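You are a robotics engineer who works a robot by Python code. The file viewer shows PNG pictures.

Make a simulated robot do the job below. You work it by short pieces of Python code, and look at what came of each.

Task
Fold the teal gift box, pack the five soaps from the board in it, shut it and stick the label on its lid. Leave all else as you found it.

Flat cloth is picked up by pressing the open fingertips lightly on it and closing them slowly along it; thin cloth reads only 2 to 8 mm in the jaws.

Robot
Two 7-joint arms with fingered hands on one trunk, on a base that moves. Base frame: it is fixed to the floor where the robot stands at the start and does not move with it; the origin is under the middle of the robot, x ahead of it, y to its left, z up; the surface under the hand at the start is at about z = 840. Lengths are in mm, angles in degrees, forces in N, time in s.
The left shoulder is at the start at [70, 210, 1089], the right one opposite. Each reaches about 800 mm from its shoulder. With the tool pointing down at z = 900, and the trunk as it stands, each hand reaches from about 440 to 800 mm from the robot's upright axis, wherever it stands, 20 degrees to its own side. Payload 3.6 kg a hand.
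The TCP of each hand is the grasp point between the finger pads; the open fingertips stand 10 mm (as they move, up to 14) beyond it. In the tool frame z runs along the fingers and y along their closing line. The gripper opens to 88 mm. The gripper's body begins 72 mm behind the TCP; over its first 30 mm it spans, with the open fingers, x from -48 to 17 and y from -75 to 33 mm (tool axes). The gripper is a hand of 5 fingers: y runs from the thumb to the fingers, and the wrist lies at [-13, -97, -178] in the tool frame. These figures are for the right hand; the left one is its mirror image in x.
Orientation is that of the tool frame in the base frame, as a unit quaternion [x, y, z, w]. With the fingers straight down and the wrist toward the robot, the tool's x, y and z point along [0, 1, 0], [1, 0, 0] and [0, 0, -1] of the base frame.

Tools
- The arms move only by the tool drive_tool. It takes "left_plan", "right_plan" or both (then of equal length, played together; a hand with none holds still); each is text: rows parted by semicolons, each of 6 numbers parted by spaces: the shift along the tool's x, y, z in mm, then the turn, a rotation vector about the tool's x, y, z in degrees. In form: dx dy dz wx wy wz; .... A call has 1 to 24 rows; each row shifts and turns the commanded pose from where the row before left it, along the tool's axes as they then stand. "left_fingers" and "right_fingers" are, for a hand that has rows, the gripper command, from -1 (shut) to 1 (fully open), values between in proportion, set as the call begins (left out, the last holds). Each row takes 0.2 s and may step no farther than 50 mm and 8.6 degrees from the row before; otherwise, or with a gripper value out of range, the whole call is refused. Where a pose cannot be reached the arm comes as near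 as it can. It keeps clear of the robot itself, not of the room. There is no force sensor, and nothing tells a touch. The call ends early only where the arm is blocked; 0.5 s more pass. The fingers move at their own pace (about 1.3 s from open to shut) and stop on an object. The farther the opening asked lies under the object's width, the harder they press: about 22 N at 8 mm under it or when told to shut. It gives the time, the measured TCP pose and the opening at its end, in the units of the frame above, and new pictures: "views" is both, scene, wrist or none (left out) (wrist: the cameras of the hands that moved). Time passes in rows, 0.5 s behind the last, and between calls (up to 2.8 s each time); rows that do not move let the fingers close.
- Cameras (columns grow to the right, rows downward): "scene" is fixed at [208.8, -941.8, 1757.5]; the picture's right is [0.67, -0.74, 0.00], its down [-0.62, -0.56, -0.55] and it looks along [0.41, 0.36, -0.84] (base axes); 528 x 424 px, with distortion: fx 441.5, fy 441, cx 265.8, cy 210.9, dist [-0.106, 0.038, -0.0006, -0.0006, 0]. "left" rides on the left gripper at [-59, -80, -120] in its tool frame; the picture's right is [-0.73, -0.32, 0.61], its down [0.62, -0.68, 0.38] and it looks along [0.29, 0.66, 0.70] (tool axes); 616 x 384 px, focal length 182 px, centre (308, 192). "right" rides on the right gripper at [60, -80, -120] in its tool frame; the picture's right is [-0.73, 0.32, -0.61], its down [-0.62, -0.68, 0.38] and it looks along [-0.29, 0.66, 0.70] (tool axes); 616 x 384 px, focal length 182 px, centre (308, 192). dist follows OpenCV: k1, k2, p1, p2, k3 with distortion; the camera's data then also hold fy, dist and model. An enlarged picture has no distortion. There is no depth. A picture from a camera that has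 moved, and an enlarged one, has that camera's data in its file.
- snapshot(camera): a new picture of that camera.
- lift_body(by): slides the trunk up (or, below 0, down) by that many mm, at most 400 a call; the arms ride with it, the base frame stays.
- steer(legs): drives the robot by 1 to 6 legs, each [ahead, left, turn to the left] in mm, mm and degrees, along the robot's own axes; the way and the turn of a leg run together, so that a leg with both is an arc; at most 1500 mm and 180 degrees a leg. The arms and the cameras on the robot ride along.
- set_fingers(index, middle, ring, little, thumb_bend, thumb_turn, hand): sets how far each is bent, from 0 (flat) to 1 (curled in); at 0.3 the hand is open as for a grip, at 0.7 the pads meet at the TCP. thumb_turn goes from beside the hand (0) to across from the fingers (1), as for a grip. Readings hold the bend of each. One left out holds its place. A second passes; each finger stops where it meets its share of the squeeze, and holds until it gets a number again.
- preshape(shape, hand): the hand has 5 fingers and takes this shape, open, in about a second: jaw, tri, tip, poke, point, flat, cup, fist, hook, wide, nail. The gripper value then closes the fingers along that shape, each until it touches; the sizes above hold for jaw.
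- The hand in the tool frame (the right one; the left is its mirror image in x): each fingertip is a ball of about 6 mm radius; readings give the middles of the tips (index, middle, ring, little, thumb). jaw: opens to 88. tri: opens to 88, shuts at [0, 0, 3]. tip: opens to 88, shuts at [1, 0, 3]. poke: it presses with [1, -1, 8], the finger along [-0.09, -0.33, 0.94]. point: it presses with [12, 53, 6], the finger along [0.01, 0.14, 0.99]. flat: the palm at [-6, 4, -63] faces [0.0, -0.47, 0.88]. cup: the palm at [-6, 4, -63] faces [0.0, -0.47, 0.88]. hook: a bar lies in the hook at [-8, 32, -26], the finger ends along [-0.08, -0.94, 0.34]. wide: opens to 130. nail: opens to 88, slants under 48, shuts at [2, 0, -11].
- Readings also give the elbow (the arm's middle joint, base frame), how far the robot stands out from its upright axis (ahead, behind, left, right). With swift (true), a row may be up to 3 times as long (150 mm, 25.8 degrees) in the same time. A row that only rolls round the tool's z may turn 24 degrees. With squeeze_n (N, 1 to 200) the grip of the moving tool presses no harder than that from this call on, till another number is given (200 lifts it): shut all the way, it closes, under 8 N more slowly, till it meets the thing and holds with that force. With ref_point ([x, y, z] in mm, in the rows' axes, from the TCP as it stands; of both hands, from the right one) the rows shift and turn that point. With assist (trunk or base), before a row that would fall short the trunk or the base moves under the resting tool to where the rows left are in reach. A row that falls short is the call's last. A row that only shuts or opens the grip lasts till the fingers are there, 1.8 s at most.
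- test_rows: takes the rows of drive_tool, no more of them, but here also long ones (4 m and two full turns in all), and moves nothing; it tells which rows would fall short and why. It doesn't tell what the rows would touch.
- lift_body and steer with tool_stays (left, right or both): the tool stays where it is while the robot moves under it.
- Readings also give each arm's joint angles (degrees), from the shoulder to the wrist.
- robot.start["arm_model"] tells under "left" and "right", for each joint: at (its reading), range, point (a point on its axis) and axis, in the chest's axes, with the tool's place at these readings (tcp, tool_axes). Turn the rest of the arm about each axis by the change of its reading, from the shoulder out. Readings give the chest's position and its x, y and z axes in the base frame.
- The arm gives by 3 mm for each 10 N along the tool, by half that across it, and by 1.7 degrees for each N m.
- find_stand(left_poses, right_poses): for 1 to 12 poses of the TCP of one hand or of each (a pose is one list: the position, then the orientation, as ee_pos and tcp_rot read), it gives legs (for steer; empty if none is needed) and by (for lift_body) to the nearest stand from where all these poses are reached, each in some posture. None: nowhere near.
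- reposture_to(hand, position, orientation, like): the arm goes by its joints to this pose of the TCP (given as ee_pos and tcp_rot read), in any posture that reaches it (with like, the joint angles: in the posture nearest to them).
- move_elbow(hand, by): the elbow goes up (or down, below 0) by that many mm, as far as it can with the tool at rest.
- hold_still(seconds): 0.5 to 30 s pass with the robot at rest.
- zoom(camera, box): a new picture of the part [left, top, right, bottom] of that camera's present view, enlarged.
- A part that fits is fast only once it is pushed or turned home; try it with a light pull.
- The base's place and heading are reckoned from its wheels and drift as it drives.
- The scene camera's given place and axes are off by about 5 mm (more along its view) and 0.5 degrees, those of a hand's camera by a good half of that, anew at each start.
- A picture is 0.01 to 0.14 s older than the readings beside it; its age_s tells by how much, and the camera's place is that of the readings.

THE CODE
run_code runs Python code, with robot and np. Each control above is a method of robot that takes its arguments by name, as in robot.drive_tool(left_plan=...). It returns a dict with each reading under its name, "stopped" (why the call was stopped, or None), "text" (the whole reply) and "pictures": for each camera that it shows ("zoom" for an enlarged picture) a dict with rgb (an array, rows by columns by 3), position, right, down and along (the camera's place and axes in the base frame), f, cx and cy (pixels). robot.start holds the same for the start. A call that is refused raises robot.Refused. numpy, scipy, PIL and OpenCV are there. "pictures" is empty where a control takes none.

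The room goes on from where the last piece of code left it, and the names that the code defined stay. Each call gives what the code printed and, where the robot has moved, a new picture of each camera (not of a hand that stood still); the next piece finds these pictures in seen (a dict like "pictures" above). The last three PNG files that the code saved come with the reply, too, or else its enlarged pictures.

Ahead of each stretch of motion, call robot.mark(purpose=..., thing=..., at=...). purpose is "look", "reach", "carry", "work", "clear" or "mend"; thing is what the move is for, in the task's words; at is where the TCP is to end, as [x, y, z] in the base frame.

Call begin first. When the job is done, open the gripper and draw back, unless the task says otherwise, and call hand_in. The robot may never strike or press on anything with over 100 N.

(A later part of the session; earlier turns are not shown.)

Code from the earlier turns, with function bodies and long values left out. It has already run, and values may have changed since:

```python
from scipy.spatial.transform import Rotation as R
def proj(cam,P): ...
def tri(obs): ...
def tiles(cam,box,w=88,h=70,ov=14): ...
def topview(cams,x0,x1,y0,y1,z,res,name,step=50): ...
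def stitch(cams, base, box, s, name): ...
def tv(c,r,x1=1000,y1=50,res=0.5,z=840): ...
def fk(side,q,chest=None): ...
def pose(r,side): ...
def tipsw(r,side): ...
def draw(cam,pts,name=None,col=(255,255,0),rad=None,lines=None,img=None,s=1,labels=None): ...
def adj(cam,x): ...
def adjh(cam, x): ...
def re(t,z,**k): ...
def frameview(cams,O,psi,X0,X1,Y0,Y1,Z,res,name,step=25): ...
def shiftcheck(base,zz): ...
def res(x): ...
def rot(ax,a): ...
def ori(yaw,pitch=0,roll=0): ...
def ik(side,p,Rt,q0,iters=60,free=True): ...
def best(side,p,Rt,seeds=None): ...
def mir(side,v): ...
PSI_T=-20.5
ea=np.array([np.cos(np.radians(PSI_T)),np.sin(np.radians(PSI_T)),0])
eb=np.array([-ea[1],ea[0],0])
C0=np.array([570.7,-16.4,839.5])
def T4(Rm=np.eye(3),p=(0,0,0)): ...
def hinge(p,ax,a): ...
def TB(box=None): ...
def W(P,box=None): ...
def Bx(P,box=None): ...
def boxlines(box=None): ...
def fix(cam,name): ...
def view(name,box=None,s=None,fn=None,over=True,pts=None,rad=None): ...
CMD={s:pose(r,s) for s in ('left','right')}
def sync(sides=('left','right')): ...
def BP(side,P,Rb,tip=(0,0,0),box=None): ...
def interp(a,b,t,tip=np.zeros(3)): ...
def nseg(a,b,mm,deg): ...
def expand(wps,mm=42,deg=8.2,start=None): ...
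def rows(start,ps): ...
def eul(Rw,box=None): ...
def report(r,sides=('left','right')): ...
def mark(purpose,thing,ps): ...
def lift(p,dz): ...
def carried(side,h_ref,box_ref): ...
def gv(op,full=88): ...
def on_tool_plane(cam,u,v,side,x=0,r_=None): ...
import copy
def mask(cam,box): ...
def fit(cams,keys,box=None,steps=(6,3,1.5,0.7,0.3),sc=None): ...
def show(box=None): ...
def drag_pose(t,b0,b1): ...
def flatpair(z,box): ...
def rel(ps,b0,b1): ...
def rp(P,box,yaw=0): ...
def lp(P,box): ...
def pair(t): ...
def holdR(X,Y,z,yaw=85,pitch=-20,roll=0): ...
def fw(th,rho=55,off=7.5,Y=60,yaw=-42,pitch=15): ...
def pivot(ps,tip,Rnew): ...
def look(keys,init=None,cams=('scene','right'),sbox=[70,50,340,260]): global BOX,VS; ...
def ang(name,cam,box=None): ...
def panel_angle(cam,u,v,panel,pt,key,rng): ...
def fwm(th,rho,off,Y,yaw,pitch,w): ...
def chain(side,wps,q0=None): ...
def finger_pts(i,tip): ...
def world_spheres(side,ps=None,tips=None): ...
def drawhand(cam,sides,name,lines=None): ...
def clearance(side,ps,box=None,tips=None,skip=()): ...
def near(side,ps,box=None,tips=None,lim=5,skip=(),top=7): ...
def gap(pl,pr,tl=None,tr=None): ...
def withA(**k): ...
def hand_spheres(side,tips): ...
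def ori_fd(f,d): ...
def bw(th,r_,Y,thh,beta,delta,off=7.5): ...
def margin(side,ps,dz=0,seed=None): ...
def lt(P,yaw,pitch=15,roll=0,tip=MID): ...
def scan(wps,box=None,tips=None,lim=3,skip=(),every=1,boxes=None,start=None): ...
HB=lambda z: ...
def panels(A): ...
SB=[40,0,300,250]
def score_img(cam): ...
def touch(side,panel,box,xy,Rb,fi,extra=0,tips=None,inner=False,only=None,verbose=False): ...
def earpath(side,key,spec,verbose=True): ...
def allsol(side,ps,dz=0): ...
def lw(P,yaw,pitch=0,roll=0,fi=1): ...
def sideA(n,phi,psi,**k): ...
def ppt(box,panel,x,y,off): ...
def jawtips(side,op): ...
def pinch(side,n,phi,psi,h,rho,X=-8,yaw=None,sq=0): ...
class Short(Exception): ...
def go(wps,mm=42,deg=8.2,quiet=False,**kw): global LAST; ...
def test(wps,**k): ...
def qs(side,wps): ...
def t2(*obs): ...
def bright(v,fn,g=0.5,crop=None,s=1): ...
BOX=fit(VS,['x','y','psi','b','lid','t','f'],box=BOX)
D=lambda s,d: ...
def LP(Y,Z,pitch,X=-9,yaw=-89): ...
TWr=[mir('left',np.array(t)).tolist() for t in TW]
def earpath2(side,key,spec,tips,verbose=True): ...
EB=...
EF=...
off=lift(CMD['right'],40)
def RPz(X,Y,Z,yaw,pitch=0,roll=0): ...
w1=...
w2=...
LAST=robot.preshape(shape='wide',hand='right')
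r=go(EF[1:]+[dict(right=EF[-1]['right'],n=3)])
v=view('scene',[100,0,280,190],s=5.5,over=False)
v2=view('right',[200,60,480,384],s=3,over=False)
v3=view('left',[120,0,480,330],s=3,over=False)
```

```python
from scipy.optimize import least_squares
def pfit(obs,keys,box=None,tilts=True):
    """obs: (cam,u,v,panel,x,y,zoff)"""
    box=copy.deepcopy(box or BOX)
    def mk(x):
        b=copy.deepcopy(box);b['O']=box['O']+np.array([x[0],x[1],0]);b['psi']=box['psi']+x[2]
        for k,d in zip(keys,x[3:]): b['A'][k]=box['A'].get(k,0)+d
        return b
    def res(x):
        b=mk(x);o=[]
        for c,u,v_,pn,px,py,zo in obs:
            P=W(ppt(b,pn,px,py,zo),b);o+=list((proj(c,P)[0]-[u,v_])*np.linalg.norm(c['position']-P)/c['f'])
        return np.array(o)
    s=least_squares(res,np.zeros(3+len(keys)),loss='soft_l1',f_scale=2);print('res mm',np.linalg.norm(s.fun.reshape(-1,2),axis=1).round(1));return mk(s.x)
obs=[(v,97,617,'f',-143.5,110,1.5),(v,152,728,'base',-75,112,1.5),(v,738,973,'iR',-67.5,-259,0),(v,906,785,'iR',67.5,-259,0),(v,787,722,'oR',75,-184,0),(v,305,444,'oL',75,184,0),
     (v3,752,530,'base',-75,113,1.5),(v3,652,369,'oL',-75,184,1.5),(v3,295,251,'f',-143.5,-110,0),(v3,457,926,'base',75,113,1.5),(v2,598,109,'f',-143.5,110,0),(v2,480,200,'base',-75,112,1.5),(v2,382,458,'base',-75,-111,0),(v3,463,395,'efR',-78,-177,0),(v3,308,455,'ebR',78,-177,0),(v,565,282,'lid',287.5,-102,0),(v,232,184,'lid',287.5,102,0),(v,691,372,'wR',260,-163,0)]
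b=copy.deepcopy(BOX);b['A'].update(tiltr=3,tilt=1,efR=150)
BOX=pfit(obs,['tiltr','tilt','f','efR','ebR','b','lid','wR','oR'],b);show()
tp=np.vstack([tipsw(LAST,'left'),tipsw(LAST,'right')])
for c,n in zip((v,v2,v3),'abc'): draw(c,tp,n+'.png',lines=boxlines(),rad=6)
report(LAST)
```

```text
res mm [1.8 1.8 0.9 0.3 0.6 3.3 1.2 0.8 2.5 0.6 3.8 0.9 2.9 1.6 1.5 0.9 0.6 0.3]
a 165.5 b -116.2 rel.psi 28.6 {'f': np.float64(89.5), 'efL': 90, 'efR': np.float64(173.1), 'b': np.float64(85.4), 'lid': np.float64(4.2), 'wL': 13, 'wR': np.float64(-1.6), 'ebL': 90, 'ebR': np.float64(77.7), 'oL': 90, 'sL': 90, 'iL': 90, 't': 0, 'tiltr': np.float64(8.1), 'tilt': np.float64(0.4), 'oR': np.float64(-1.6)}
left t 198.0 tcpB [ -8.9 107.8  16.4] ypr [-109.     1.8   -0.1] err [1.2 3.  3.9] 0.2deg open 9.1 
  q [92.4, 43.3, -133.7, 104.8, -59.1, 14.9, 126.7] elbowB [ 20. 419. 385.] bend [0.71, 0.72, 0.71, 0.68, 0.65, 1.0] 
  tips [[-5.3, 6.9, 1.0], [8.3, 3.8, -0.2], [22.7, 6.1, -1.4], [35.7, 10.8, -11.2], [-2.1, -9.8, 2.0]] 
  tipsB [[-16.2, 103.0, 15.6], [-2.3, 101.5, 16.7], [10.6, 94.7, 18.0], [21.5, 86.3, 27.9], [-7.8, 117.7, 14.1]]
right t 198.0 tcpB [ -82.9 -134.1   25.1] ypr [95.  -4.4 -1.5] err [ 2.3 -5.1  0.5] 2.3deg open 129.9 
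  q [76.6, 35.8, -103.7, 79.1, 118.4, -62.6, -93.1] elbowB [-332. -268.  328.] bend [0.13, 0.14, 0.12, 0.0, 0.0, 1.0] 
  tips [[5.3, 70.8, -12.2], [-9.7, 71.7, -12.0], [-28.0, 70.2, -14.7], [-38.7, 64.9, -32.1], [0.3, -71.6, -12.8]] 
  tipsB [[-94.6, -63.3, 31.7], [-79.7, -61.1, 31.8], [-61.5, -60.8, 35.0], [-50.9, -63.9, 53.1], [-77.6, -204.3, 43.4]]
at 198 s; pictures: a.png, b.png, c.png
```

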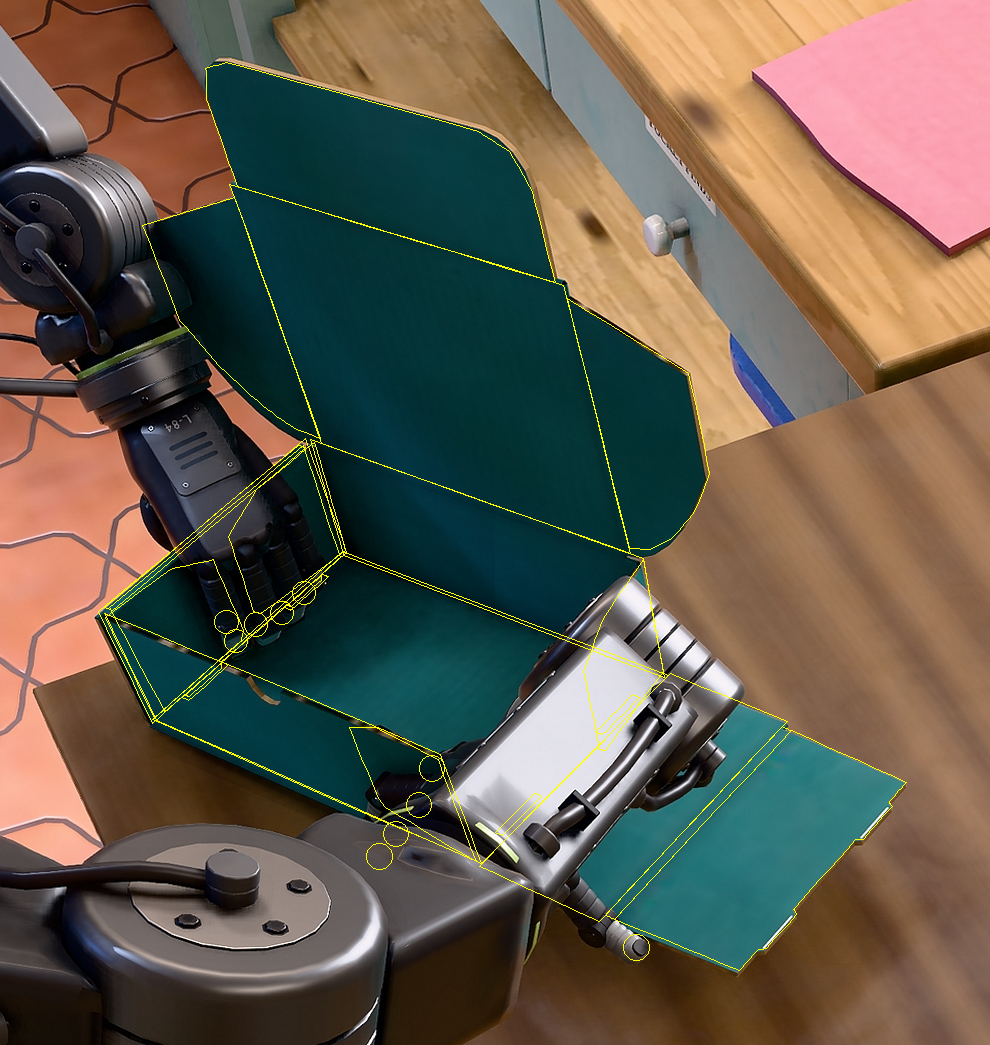

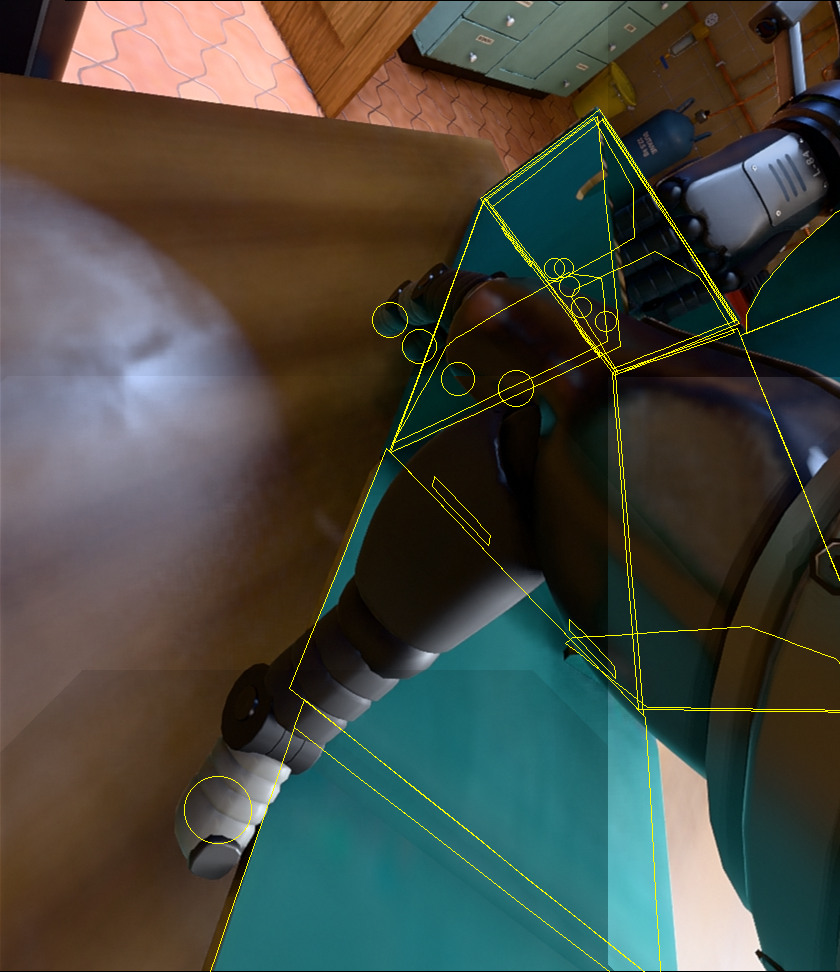

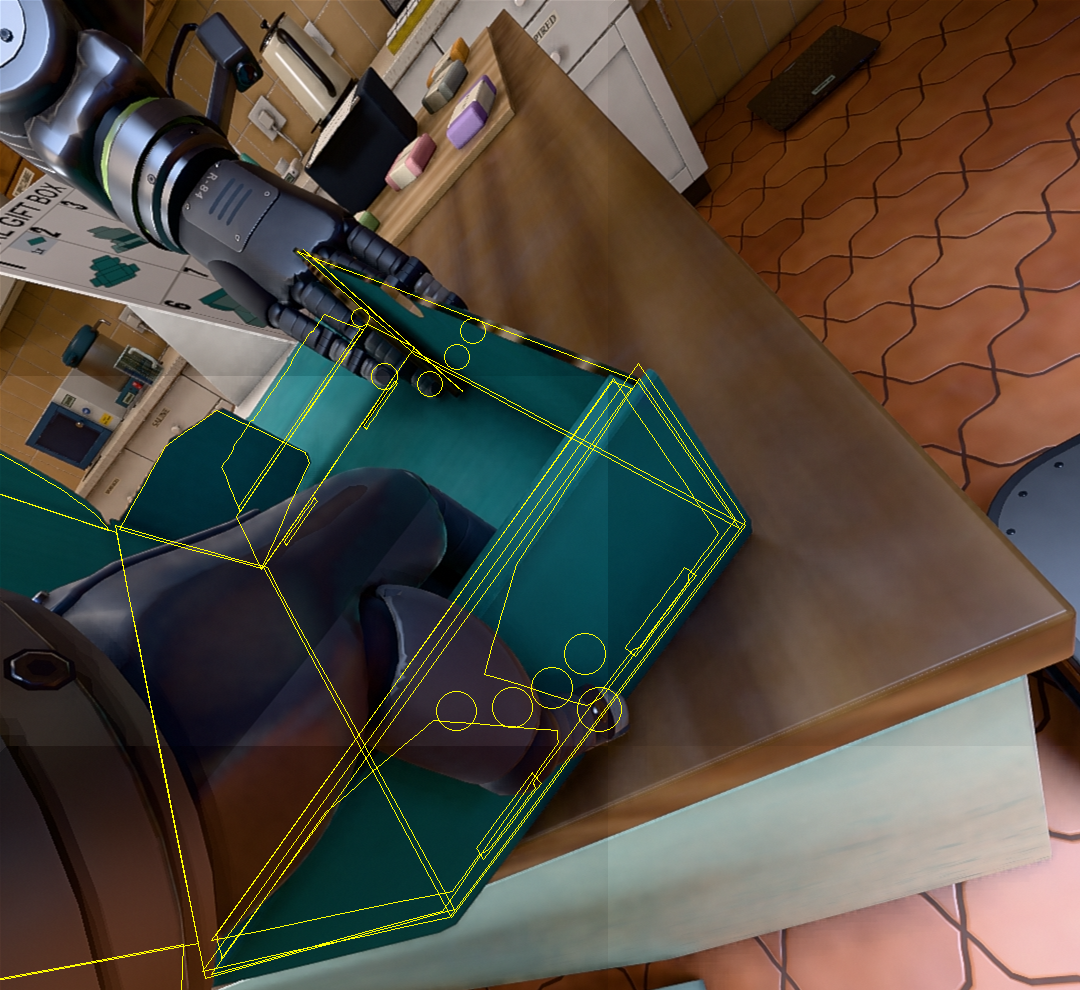

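```python
w=[dict(right=D('right',(0,-55,6)),mm=20),dict(right=D('right',(-14,-75,20)),mm=25),dict(right=D('right',(-20,-90,110)))]
mark('mend','right front ear of the teal gift box (free the fingers)',w[-1]['right'])
r=go(w)
report(r,['left'])
v=view('scene',[100,0,280,230],s=4.5,over=False);bright(v,'a.png',0.6)
v2=view('right',s=1.5,over=False);bright(v2,'b.png',0.65)
v3=view('left',[120,0,480,330],s=3,over=False);bright(v3,'c.png',0.6)
```

```text
right t 201.2 tcpB [-105.5 -219.1  131.2] ypr [96.  -6.1  0.2] err [-0.2 -0.1 -3.4] 0.3deg open 129.9 
  q [93.3, 44.4, -109.9, 80.2, 127.4, -75.3, -98.4] elbowB [-366. -295.  402.] bend [0.13, 0.15, 0.12, 0.0, 0.0, 1.0] 
  tips [[5.3, 70.8, -12.2], [-9.8, 70.7, -11.6], [-23.0, 71.9, -14.3], [-38.3, 64.6, -32.1], [0.3, -71.6, -12.8]] 
  tipsB [[-118.2, -148.3, 135.8], [-103.2, -146.9, 135.2], [-90.2, -144.1, 137.7], [-74.3, -147.8, 156.1], [-98.4, -288.6, 151.5]]
left t 201.2 tcpB [-10.  105.3  17.4] ypr [-109.1    2.    -0. ] err [0.1 0.5 4.9] 0.1deg open 9.0 
  q [92.0, 42.8, -133.6, 104.6, -59.1, 14.4, 126.8] elbowB [ 16. 417. 388.] bend [0.67, 0.71, 0.71, 0.68, 0.67, 1.0] 
  tips [[-6.4, 9.9, 2.7], [6.8, 7.1, 1.0], [22.4, 3.9, -1.0], [35.7, 10.8, -11.2], [-2.1, -7.2, 2.2]] 
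  tipsB [[-19.3, 98.0, 15.0], [-5.9, 96.4, 16.6], [9.9, 94.4, 18.5], [20.4, 83.8, 28.9], [-9.6, 112.7, 15.0]]
at 201 s; pictures: scene, right, left, a.png, b.png, c.png
```

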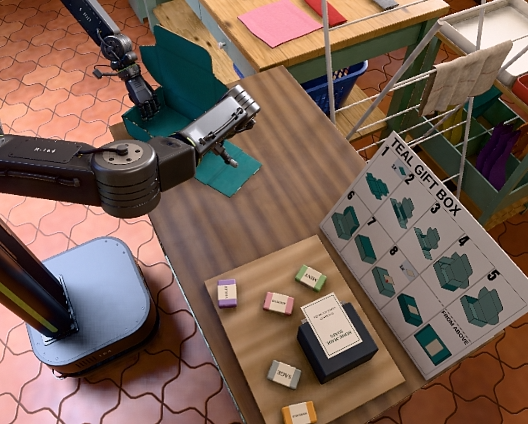

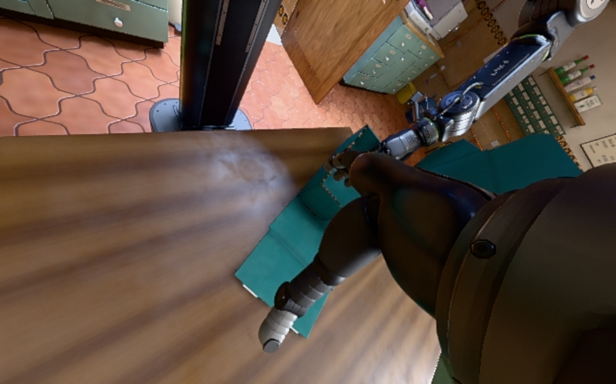

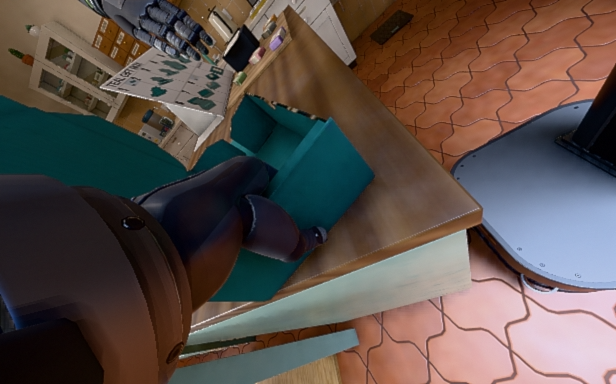

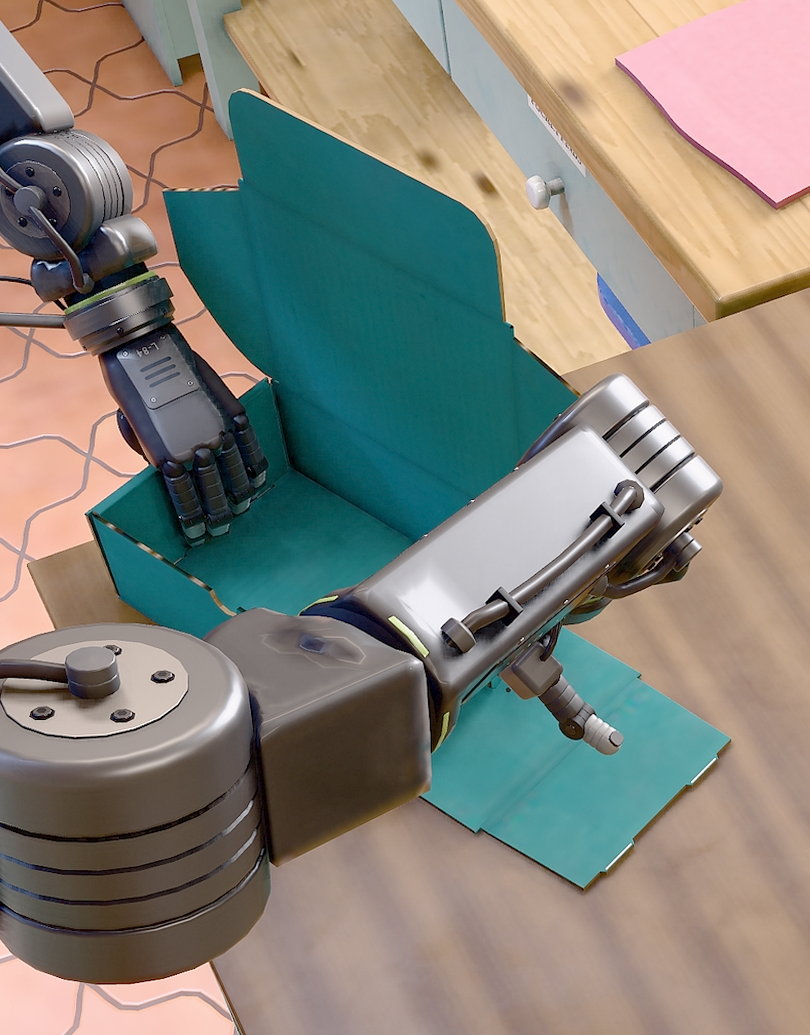

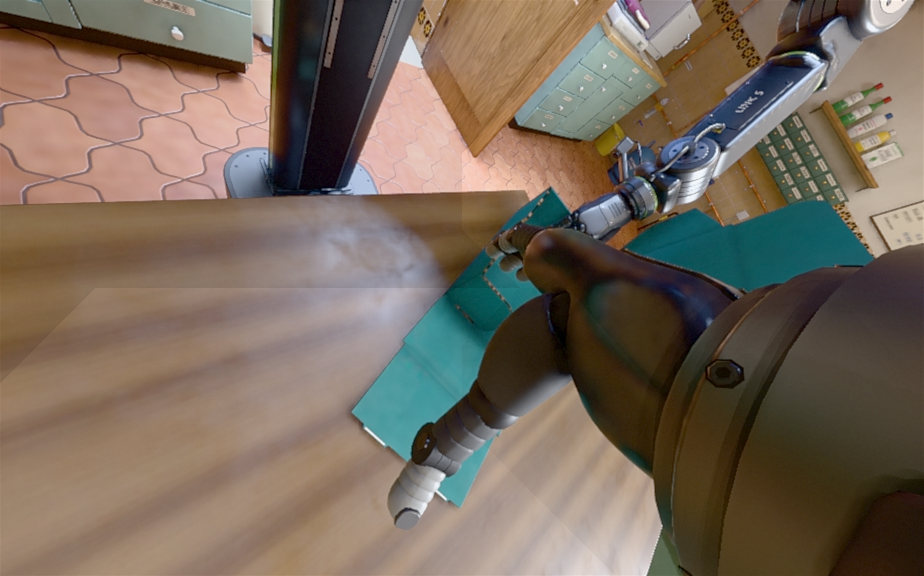

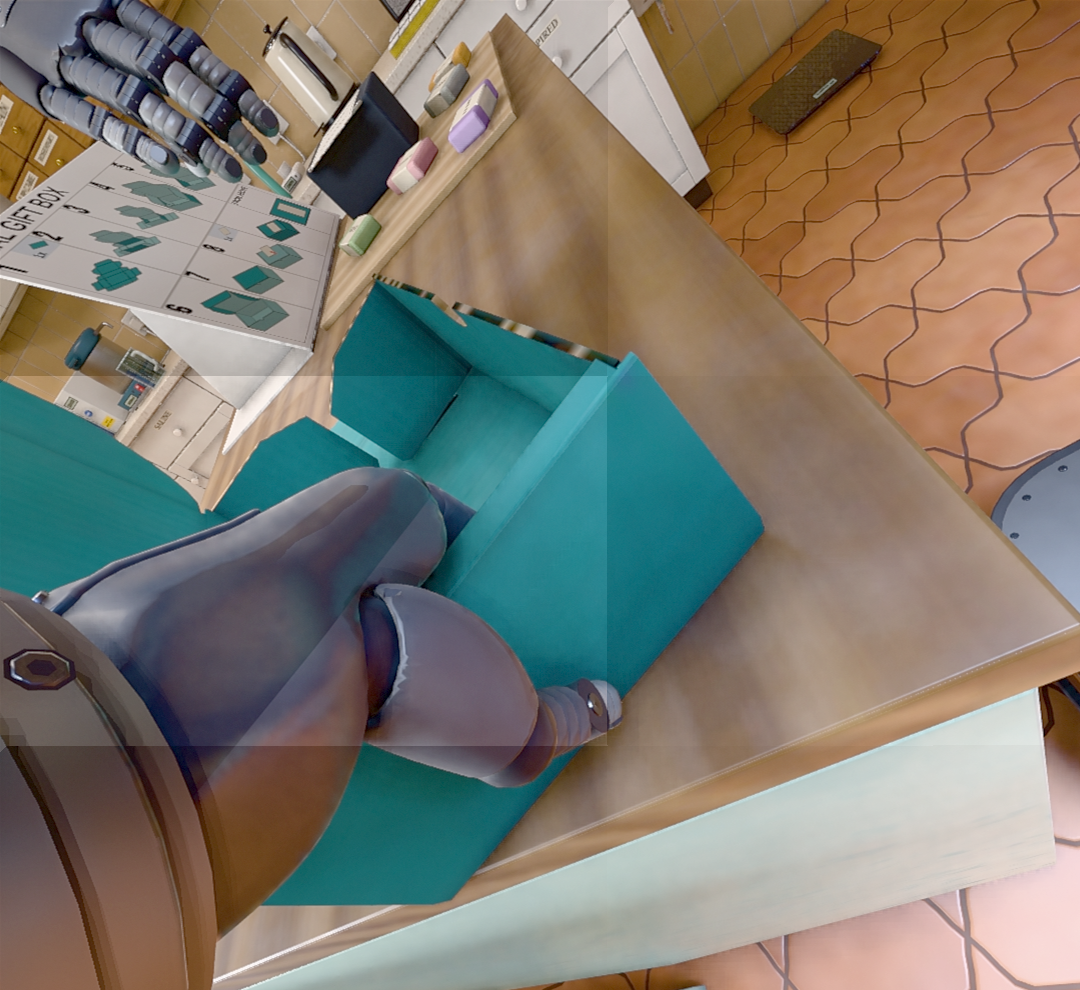

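```python
obs=[(v,87,514,'f',-143.5,110,1.5),(v,119,597,'base',-75,112,1.5),(v,583,888,'iR',-67.5,-259,0),(v,731,740,'iR',67.5,-259,0),(v,641,674,'oR',75,-184,0),(v,477,833,'oR',-75,-184,0),(v,267,378,'oL',75,184,0),
     (v3,765,528,'base',-75,113,1.5),(v3,631,352,'oL',-75,184,1.5),(v3,376,277,'f',-143.5,-110,0),(v3,449,903,'base',75,113,1.5),(v2,551,187,'f',-143.5,110,0),(v2,351,412,'iR',-67.5,-259,0),(v2,460,507,'iR',67.5,-259,0),(v3,408,461,'efR',-78,-177,0),(v3,333,413,'efR',-126.5,-179,0),(v3,305,417,'ebR',126.5,-179,0),(v,512,325,'lid',287.5,-102,0),(v,239,181,'lid',287.5,102,0),(v,163,190,'wL',260,163,0)]
b=copy.deepcopy(BOX);b['A'].update(tiltr=0,tilt=0,efR=105,oR=0)
BOX=pfit(obs,['tiltr','f','efR','ebR','b','lid','wL'],b);BOX['A']={k:round(float(x),1) for k,x in BOX['A'].items()};show()
tp=np.vstack([tipsw(LAST,'left'),tipsw(LAST,'right')])
for c,n in zip((v,v3),'ac'): draw(c,tp,n+'.png',lines=boxlines(),rad=6)
report(LAST)
```

```text
res mm [3.5 1.5 1.8 1.1 1.2 1.2 2.6 1.  0.8 1.4 2.2 2.5 5.9 5.6 1.6 1.  0.  1.6 0.9 0.5]
a 158.0 b -126.7 rel.psi 24.6 {'f': 90.2, 'efL': 90.0, 'efR': 98.5, 'b': 86.5, 'lid': 2.2, 'wL': 9.4, 'wR': -1.6, 'ebL': 90.0, 'ebR': 82.1, 'oL': 90.0, 'sL': 90.0, 'iL': 90.0, 't': 0.0, 'tiltr': -0.2, 'tilt': 0.0, 'oR': 0.0}
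left t 201.2 tcpB [ -5.9 110.8  17.4] ypr [-105.2    2.    -0. ] err [0.1 0.5 4.9] 0.1deg open 9.0 
  q [92.0, 42.8, -133.6, 104.6, -59.1, 14.4, 126.8] elbowB [ -1. 424. 388.] bend [0.67, 0.71, 0.71, 0.68, 0.67, 1.0] 
  tips [[-6.4, 9.9, 2.7], [6.8, 7.1, 1.0], [22.4, 3.9, -1.0], [35.7, 10.8, -11.2], [-2.1, -7.2, 2.2]] 
  tipsB [[-14.7, 102.8, 15.0], [-1.2, 102.1, 16.6], [14.7, 101.2, 18.5], [25.8, 91.4, 28.9], [-6.1, 118.2, 15.0]]
right t 201.2 tcpB [ -79.1 -219.4  131.2] ypr [99.9 -6.1  0.2] err [-0.2 -0.1 -3.4] 0.3deg open 129.9 
  q [93.3, 44.4, -109.9, 80.2, 127.4, -75.3, -98.4] elbowB [-334. -312.  402.] bend [0.13, 0.15, 0.12, 0.0, 0.0, 1.0] 
  tips [[5.3, 70.8, -12.2], [-9.8, 70.7, -11.6], [-23.0, 71.9, -14.3], [-38.3, 64.6, -32.1], [0.3, -71.6, -12.8]] 
  tipsB [[-96.6, -149.7, 135.8], [-81.7, -147.3, 135.2], [-68.9, -143.5, 137.7], [-52.9, -146.2, 156.1], [-67.3, -288.2, 151.5]]
at 201 s; pictures: a.png, c.png
```

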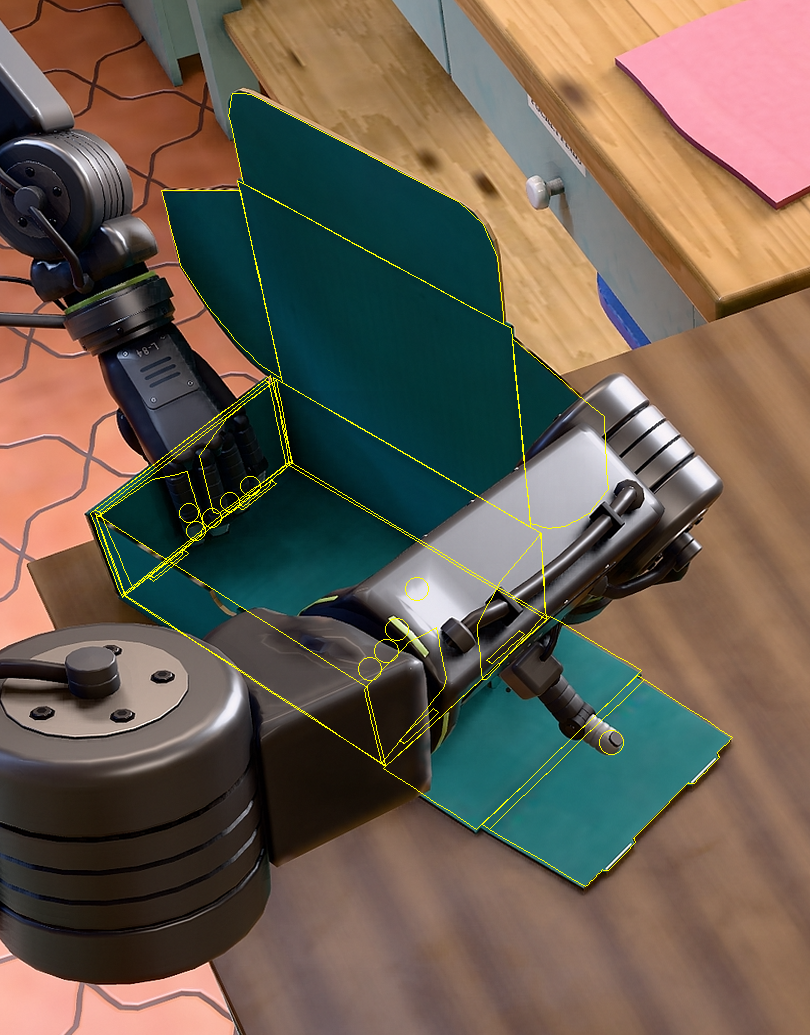

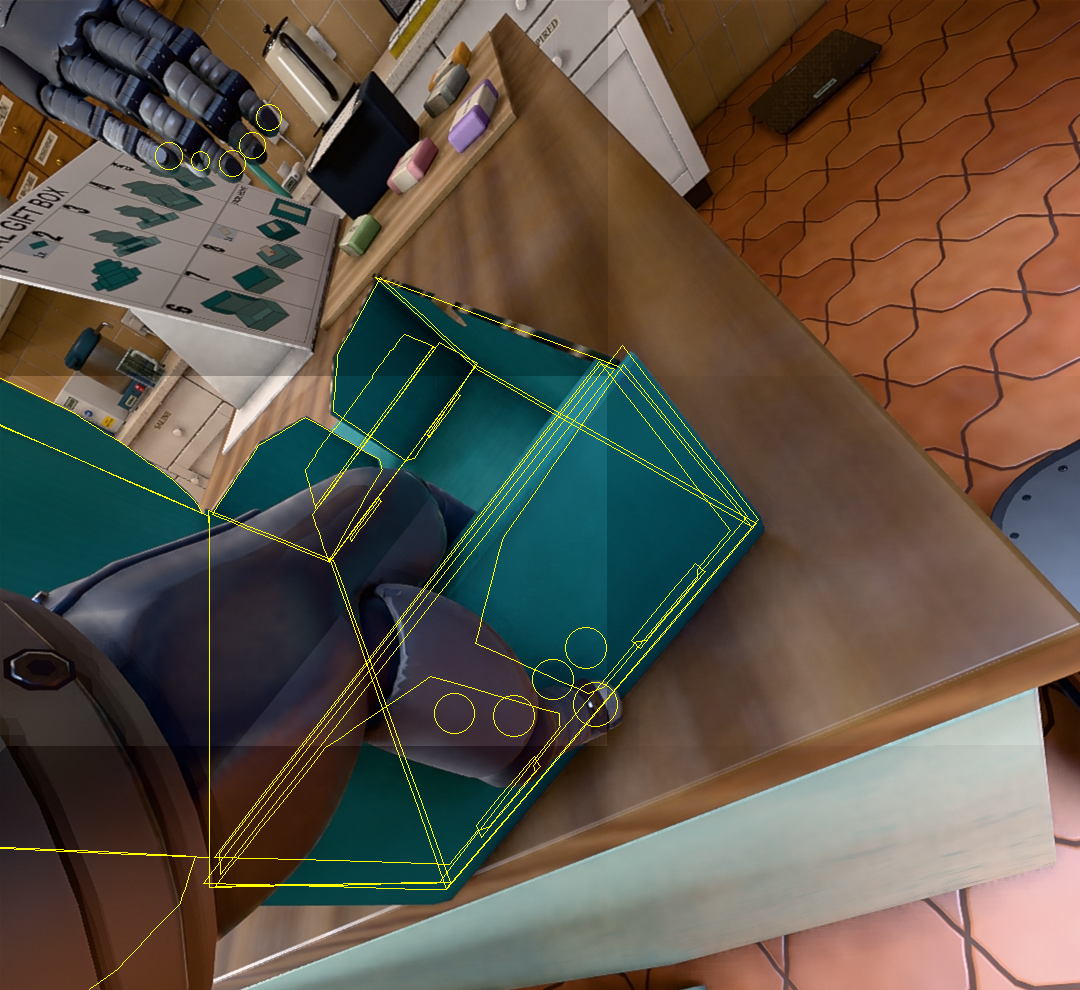

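```python
def mkbox(a,b,psi,**A):
    bx=copy.deepcopy(BOX);bx['O']=C0+a*ea+b*eb;bx['O'][2]=839.8;bx['psi']=PSI_T+psi;bx['A'].update(tiltr=0);bx['A'].update(A);return bx
def tipR(Y,Z,pitch,box,op=130,X=1,yaw=89):
    return BP('right',(X,Y,Z),ori(yaw,pitch),tip=jawtips('right',op)[1],box=box)
keyR=[(-275,78,28,130),(-235,80,28,130),(-200,105,38,130),(-165,120,44,110),(-134,122,46,88),(-95,108,50,75),(-84,84,40,50),(-82,65,28,38),(-88,44,4,28),(-85,22,2,33)]
def runq(side,poses,q0=None):
    q=np.array(q0 or LAST[side+'_joint angles']);c=np.array(LAST['chest position']);A=np.array(LAST['chest axes']).T;cur=CMD[side];Q=[];E=[]
    for ps in poses:
        n=nseg(cur,ps,42,8.2)
        for i in range(n):
            p,Rm=interp(cur,ps,(i+1)/n,np.zeros(3));q,e=ik(side,A.T@(p-c),A.T@Rm,q);E.append(e)
        Q.append(q.round());cur=ps
    return np.array(Q),max(E)
for a,b_,psi in ((135,-135,10),(140,-140,0),(145,-145,-10),(150,-150,-20),(150,-200,-10)):
    bx=mkbox(a,b_,psi)
    Q,e=runq('right',[tipR(Y,Z,p,bx,op) for Y,Z,p,op in keyR])
    QL,eL=runq('left',[BP('left',(-8,109,18),ori(-90,p),box=bx) for p in (2,22,-14)])
    print(a,b_,psi,'R',Q.min(0),Q.max(0),round(e,1),'\n    L',QL.tolist(),round(eL,1))
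```

```text
135 -135 10 R [  52.   40. -108.   46.  123.  -81. -125.] [ 78.  49. -79.  89. 164. -43. -74.] 13.6 
    L [[92.0, 42.0, -133.0, 104.0, -59.0, 15.0, 127.0], [59.0, 55.0, -96.0, 98.0, -38.0, 26.0, 89.0], [104.0, 25.0, -147.0, 104.0, -74.0, 16.0, 158.0]] 0.2
140 -140 0 R [  42.   44. -110.   59.  114.  -76. -123.] [ 79.  61. -71.  98. 164. -34. -58.] 0.1 
    L [[84.0, 42.0, -120.0, 94.0, -53.0, 31.0, 111.0], [63.0, 48.0, -98.0, 86.0, -33.0, 41.0, 81.0], [97.0, 29.0, -136.0, 96.0, -66.0, 28.0, 136.0]] 0.1
145 -145 -10 R [  29.   47. -118.   81.  102.  -60. -121.] [ 83.  75. -60. 106. 164. -24. -37.] 0.2 
    L [[79.0, 37.0, -113.0, 82.0, -49.0, 44.0, 98.0], [65.0, 40.0, -98.0, 71.0, -32.0, 55.0, 76.0], [90.0, 29.0, -126.0, 87.0, -62.0, 40.0, 119.0]] 0.1
150 -150 -20 R [ -12.   51. -107.   98.   72.  -46. -121.] [ 74.  82. -29. 113. 164. -17.  -7.] 0.2 
    L [[77.0, 30.0, -109.0, 69.0, -47.0, 56.0, 87.0], [67.0, 28.0, -97.0, 52.0, -32.0, 71.0, 69.0], [86.0, 25.0, -120.0, 77.0, -59.0, 49.0, 105.0]] 0.1
150 -200 -10 R [  27.   56.  -94.   68.  101.  -72. -123.] [ 66.  73. -56. 104. 164. -37. -49.] 0.1 
    L [[80.0, 29.0, -113.0, 80.0, -50.0, 41.0, 104.0], [65.0, 33.0, -97.0, 70.0, -34.0, 51.0, 80.0], [90.0, 20.0, -127.0, 82.0, -60.0, 38.0, 124.0]] 0.1
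at 201 s; pictures: none, as the robot has not moved
```

```python
def Tfull(box):
    T=panels(box['A'])['base'][0];return TB(box)@T
def carry(ps,b0,b1):
    M=Tfull(b1)@np.linalg.inv(Tfull(b0));return (M[:3,:3]@ps[0]+M[:3,3],M[:3,:3]@ps[1])
L0=D('left',(0,0,4.5))
b0=copy.deepcopy(BOX);b0['A']['tiltr']=0
bA=mkbox(152,-131,10,tiltr=4);bB=mkbox(145,-137,-10,tiltr=7);bC=mkbox(145,-137,-10,tiltr=18);bF=mkbox(145,-137,-10)
w=[dict(left=L0,n=1),dict(left=carry(L0,b0,bA),right=tipR(-250,175,8,bF,X=-10,yaw=100)),dict(left=carry(L0,b0,bB),right=tipR(-292,140,22,bF),mm=35),dict(left=carry(L0,b0,bC),right=tipR(-290,84,28,bF),mm=25)]
for ww,bb in zip(w[1:],(bA,bB,bC)):
    print(near('right',ww['right'],bb,TWr,lim=40),'|',near('left',ww['left'],bb,None,lim=10,skip=('iL','oL','sL','efL','ebL')))
print(Bx(W(ppt(bC,'iR',0,-259,1.5),bC),bC))
qs('left',w);qs('right',w);print(test(w))
```

```text
| wrist/wL -1, indextip/base 5, thumbtip/base 6, thumbtip/table 7, middletip/base 7, flange/wL 8, indextip/table 9
 | wrist/wL -1, indextip/base 5, thumbtip/base 6, thumbtip/table 7, middletip/base 7, flange/wL 8, indextip/table 9
thumbtip/table 12, thumb1/table 30 | wrist/wL -1, thumbtip/table 5, indextip/base 5, thumbtip/base 6, middletip/base 7, flange/wL 8, ringtip/base 9
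[   0.   -240.94  114.25]
left q min [  68.   35. -133.   63.  -59.   15.   65.] max [  92.   45. -100.  104.  -34.   68.  127.] maxerr 0.0
right q min [  46.   45. -115.   80.  128.  -76. -120.] max [ 95.  84. -84. 103. 164. -58. -85.] maxerr 0.2
left 12 rows: every row is in reach
right 12 rows: every row is in reach
True
at 201 s; pictures: scene
```

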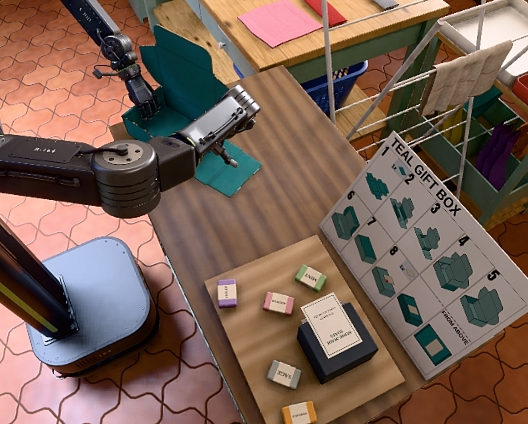

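```python
mark('carry','teal gift box (turn it and tilt the right flap off the table)',w[-1]['left'])
r=go(w)
BOX=copy.deepcopy(bC);BOX['A']['tiltr']=15
VS=[view('scene',[60,0,300,250],s=4),view('right',s=1.5)]
BOX=fit(VS,['x','y','psi','tiltr','tilt','oR'],box=BOX);show()
tp=np.vstack([tipsw(LAST,'left'),tipsw(LAST,'right')])
for c,n in zip(VS,'ab'): draw(c,tp,n+'.png',lines=boxlines(),rad=6)
v3=view('left',[120,0,480,330],s=3,fn='c.png')
```

```text
left t 204.9 tcpB [45.6 95.6 17.3] ypr [-139.3   19.2    4.6] err [0.9 1.1 0.8] 0.3deg open 9.4 
  q [68.3, 35.9, -100.1, 63.7, -34.0, 67.7, 64.5] elbowB [-12. 385. 297.] bend [0.7, 0.71, 0.7, 0.68, 0.67, 1.0] 
  tips [[-3.9, 8.0, 2.3], [7.6, 7.5, 0.1], [23.9, 4.7, 0.1], [35.7, 10.8, -11.2], [-0.6, -8.8, 2.4]] 
  tipsB [[36.8, 93.2, 17.4], [45.1, 85.4, 20.3], [57.7, 74.7, 20.7], [63.2, 65.3, 34.3], [51.2, 100.6, 12.1]]
right t 204.9 tcpB [-220.3 -286.1   38.6] ypr [54.5 27.8 -0.1] err [ 0.7 -1.4 -2.4] 0.3deg open 129.9 
  q [51.2, 76.2, -89.8, 81.9, 165.1, -60.5, -121.8] elbowB [-517. -333.  334.] bend [0.13, 0.15, 0.12, 0.0, 0.0, 1.0] 
  tips [[5.3, 70.8, -12.2], [-9.8, 70.7, -11.6], [-23.0, 71.9, -14.3], [-38.3, 64.6, -32.1], [0.3, -71.6, -12.8]] 
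  tipsB [[-191.6, -236.6, 82.4], [-179.2, -245.2, 81.9], [-168.6, -253.0, 84.8], [-164.7, -273.9, 97.2], [-260.7, -342.4, 16.5]]
a 133.2 b -131.0 rel.psi -17.6 {'f': 90.2, 'efL': 90.0, 'efR': 98.5, 'b': 86.5, 'lid': 2.2, 'wL': 9.4, 'wR': -1.6, 'ebL': 90.0, 'ebR': 82.1, 'oL': 90.0, 'sL': 90.0, 'iL': 90.0, 't': 0.0, 'tiltr': 15, 'tilt': 0.0, 'oR': -0.4}
at 205 s; pictures: scene, right, left, a.png, b.png, c.png
```

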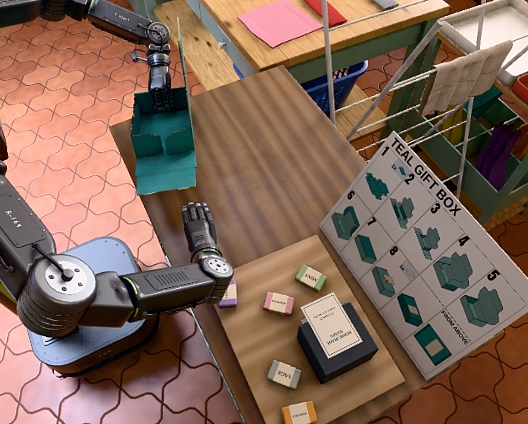

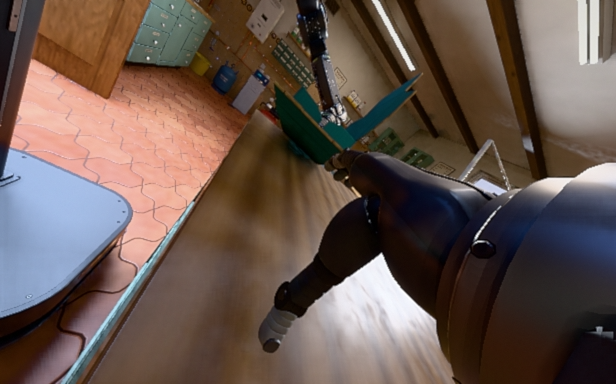

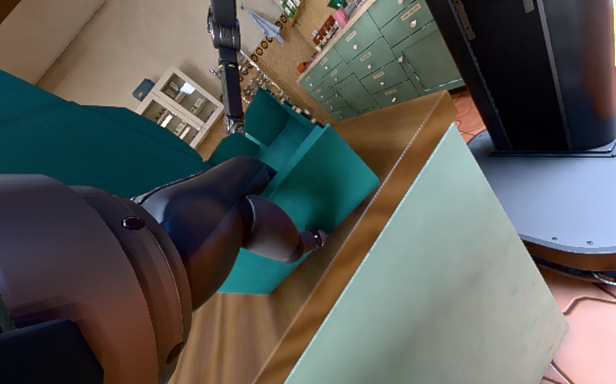

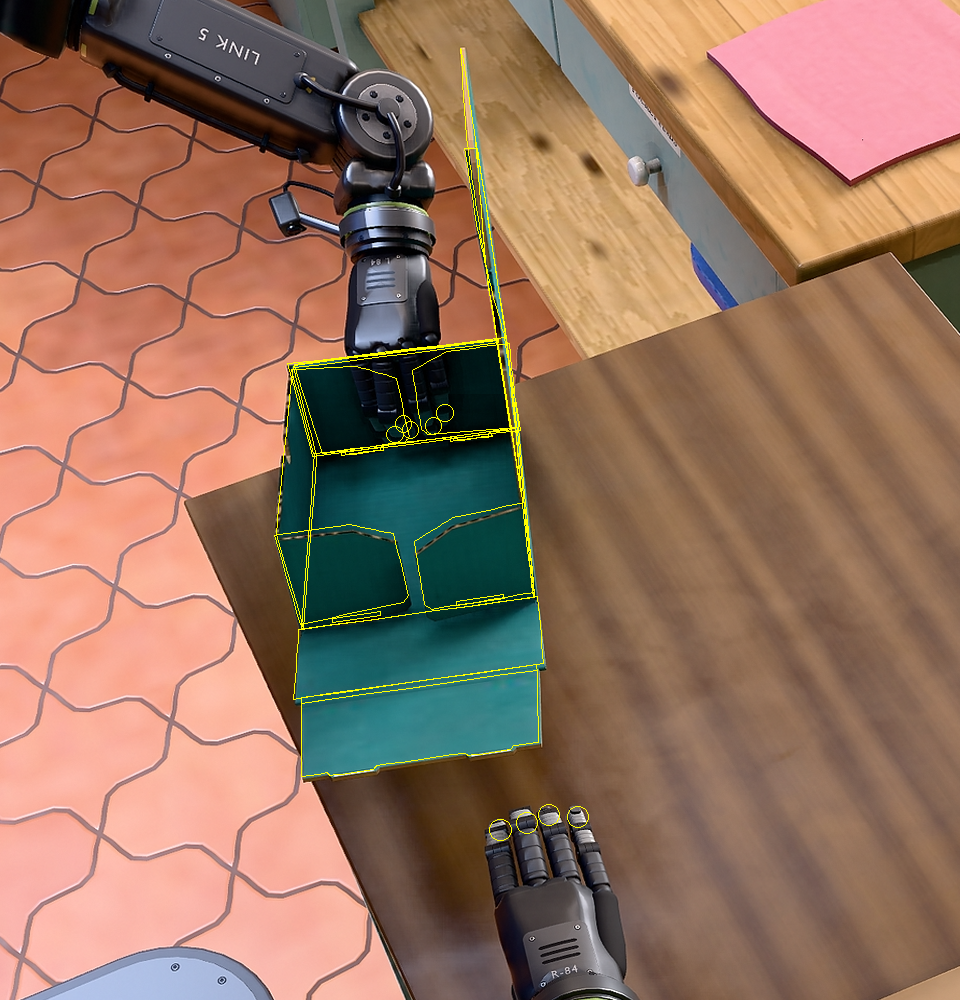

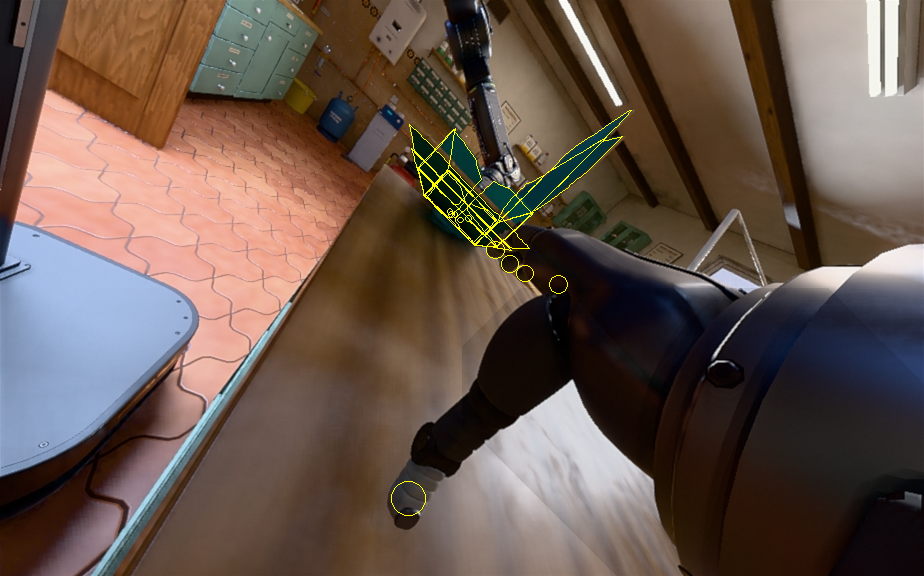

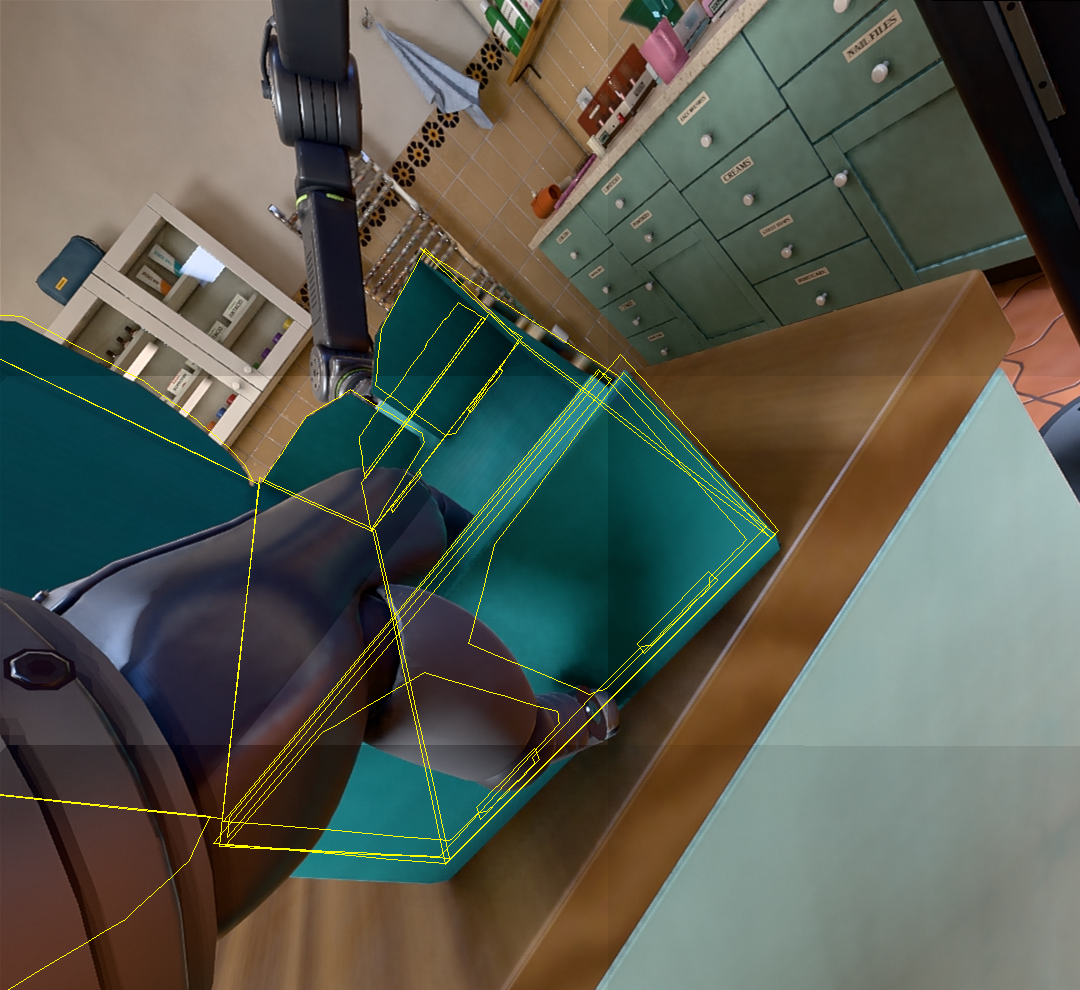

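```python
def rotX(ps,deg,Y,Z,box=None):
    ax=TB(box)[:3,0];Rr=R.from_rotvec(ax*np.radians(deg)).as_matrix();c=W((0,Y,Z),box);return (c+Rr@(ps[0]-c),Rr@ps[1])
def stR(tilt,phi,psi): return withA(tiltr=tilt,oR=phi,sR=psi/2,iR=psi/2,ebR=max(82,min(90,phi+5)))
RS=[]
for tilt,phi,psi,rho,pit,op in ((15,2,2,46,28,130),(8,24,14,40,30,130),(0,45,18,40,36,130),(0,60,20,42,42,120),(0,74,25,44,46,90)):
    b=stR(tilt,phi,psi);tp_=jawtips('right',op)
    p=touch('right','iR',b,(1,-(190+rho)),ori(89,pit),1,0,tips=tp_,verbose=True);RS.append(p)
    print(Bx(p[0]).round(),Bx(p[0]+np.array(tp_)@p[1].T)[[1,4]].round().tolist(),near('right',p,b,tp_,lim=8))
L1=rotX(CMD['left'],9,111.5,0);L2=rotX(CMD['left'],18,111.5,0);L3=lift(rotX(L2,13,109,16),-2)
for L in (L1,L2,L3): print(Bx(L[0]).round(1),eul(L[1]).round(1),near('left',L,stR(0,45,18),lim=10))
pre=tipR(-268,82,28,BOX)
w=[dict(right=pre),dict(right=RS[0],mm=20),dict(right=RS[1],left=L1,mm=15),dict(right=RS[2],left=L2,mm=15),dict(right=RS[2],left=L3)]
print(test(w+[dict(right=RS[3]),dict(right=RS[4])]));qs('right',w+[dict(right=RS[3]),dict(right=RS[4])]);qs('left',w)
```

```text
contact middle2 [   1. -260.] shift 14
[  -9. -287.   33.] [[1.0, -229.0, 76.0], [-10.0, -355.0, 11.0]] middle2/iR 0, middletip/iR 2, thumbtip/table 4, ring2/iR 5, ringtip/iR 5, middle1/iR 5, littletip/iR 6
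   contact middle2 [   1. -247.] shift 4
[  -9. -268.   50.] [[1.0, -212.0, 95.0], [-10.0, -336.0, 25.0]] middle2/iR -0, middletip/iR -0, ringtip/iR 4, indextip/iR 4, ring2/iR 5, littletip/iR 6
   contact indextip [ -13. -230.] shift 0
[  -9. -242.   39.] [[1.0, -192.0, 89.0], [-10.0, -307.0, 7.0]] indextip/iR -0, middletip/iR 0, thumbtip/table 0, ringtip/iR 1, middle2/iR 3
   contact indextip [ -13. -232.] shift 0
[  -9. -209.   60.] [[1.0, -165.0, 110.0], [-10.0, -264.0, 22.0]] indextip/iR 0, middletip/iR 0, ringtip/iR 2, middle2/iR 7
   contact middletip [   1. -234.] shift -0
[  -9. -170.   87.] [[1.0, -133.0, 122.0], [-9.0, -204.0, 49.0]] middletip/iR -0, indextip/iR 0, ringtip/iR 3
[ -8.1 109.1  16.4] [-97.5  10.5   3.5] palm/sL -9, index1/iL -8, palm/oL -7, palm/iL -7, index1/sL -6, ringtip/iL -3, indextip/iL -3
[ -8.1 106.5  15.8] [-97.9   1.5   2.3] palm/iL -6, palm/sL -6, thumbtip/oL -5, thumbtip/efL -3, palm/oL -2, indextip/iL -1, ringtip/iL -1
[ -8.1 106.7  13.2] [-98.2 -11.3   0.5] thumb0/oL -5, thumb0/sL -5, thumbtip/oL -4, thumbtip/efL -3, indextip/iL -2, ringtip/iL -1, middletip/iL -0
left 13 rows: every row is in reach
right 13 rows: every row is in reach
True
right q min [   2.   64.  -72.   92.  156.  -52. -121.] max [  32.   83.  -43.  108.  164.  -35. -111.] maxerr 0.2
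left q min [  68.   30. -120.   62.  -59.   50.   64.] max [  85.   35. -100.   81.  -34.   68.   97.] maxerr 0.1
at 205 s; pictures: scene
```

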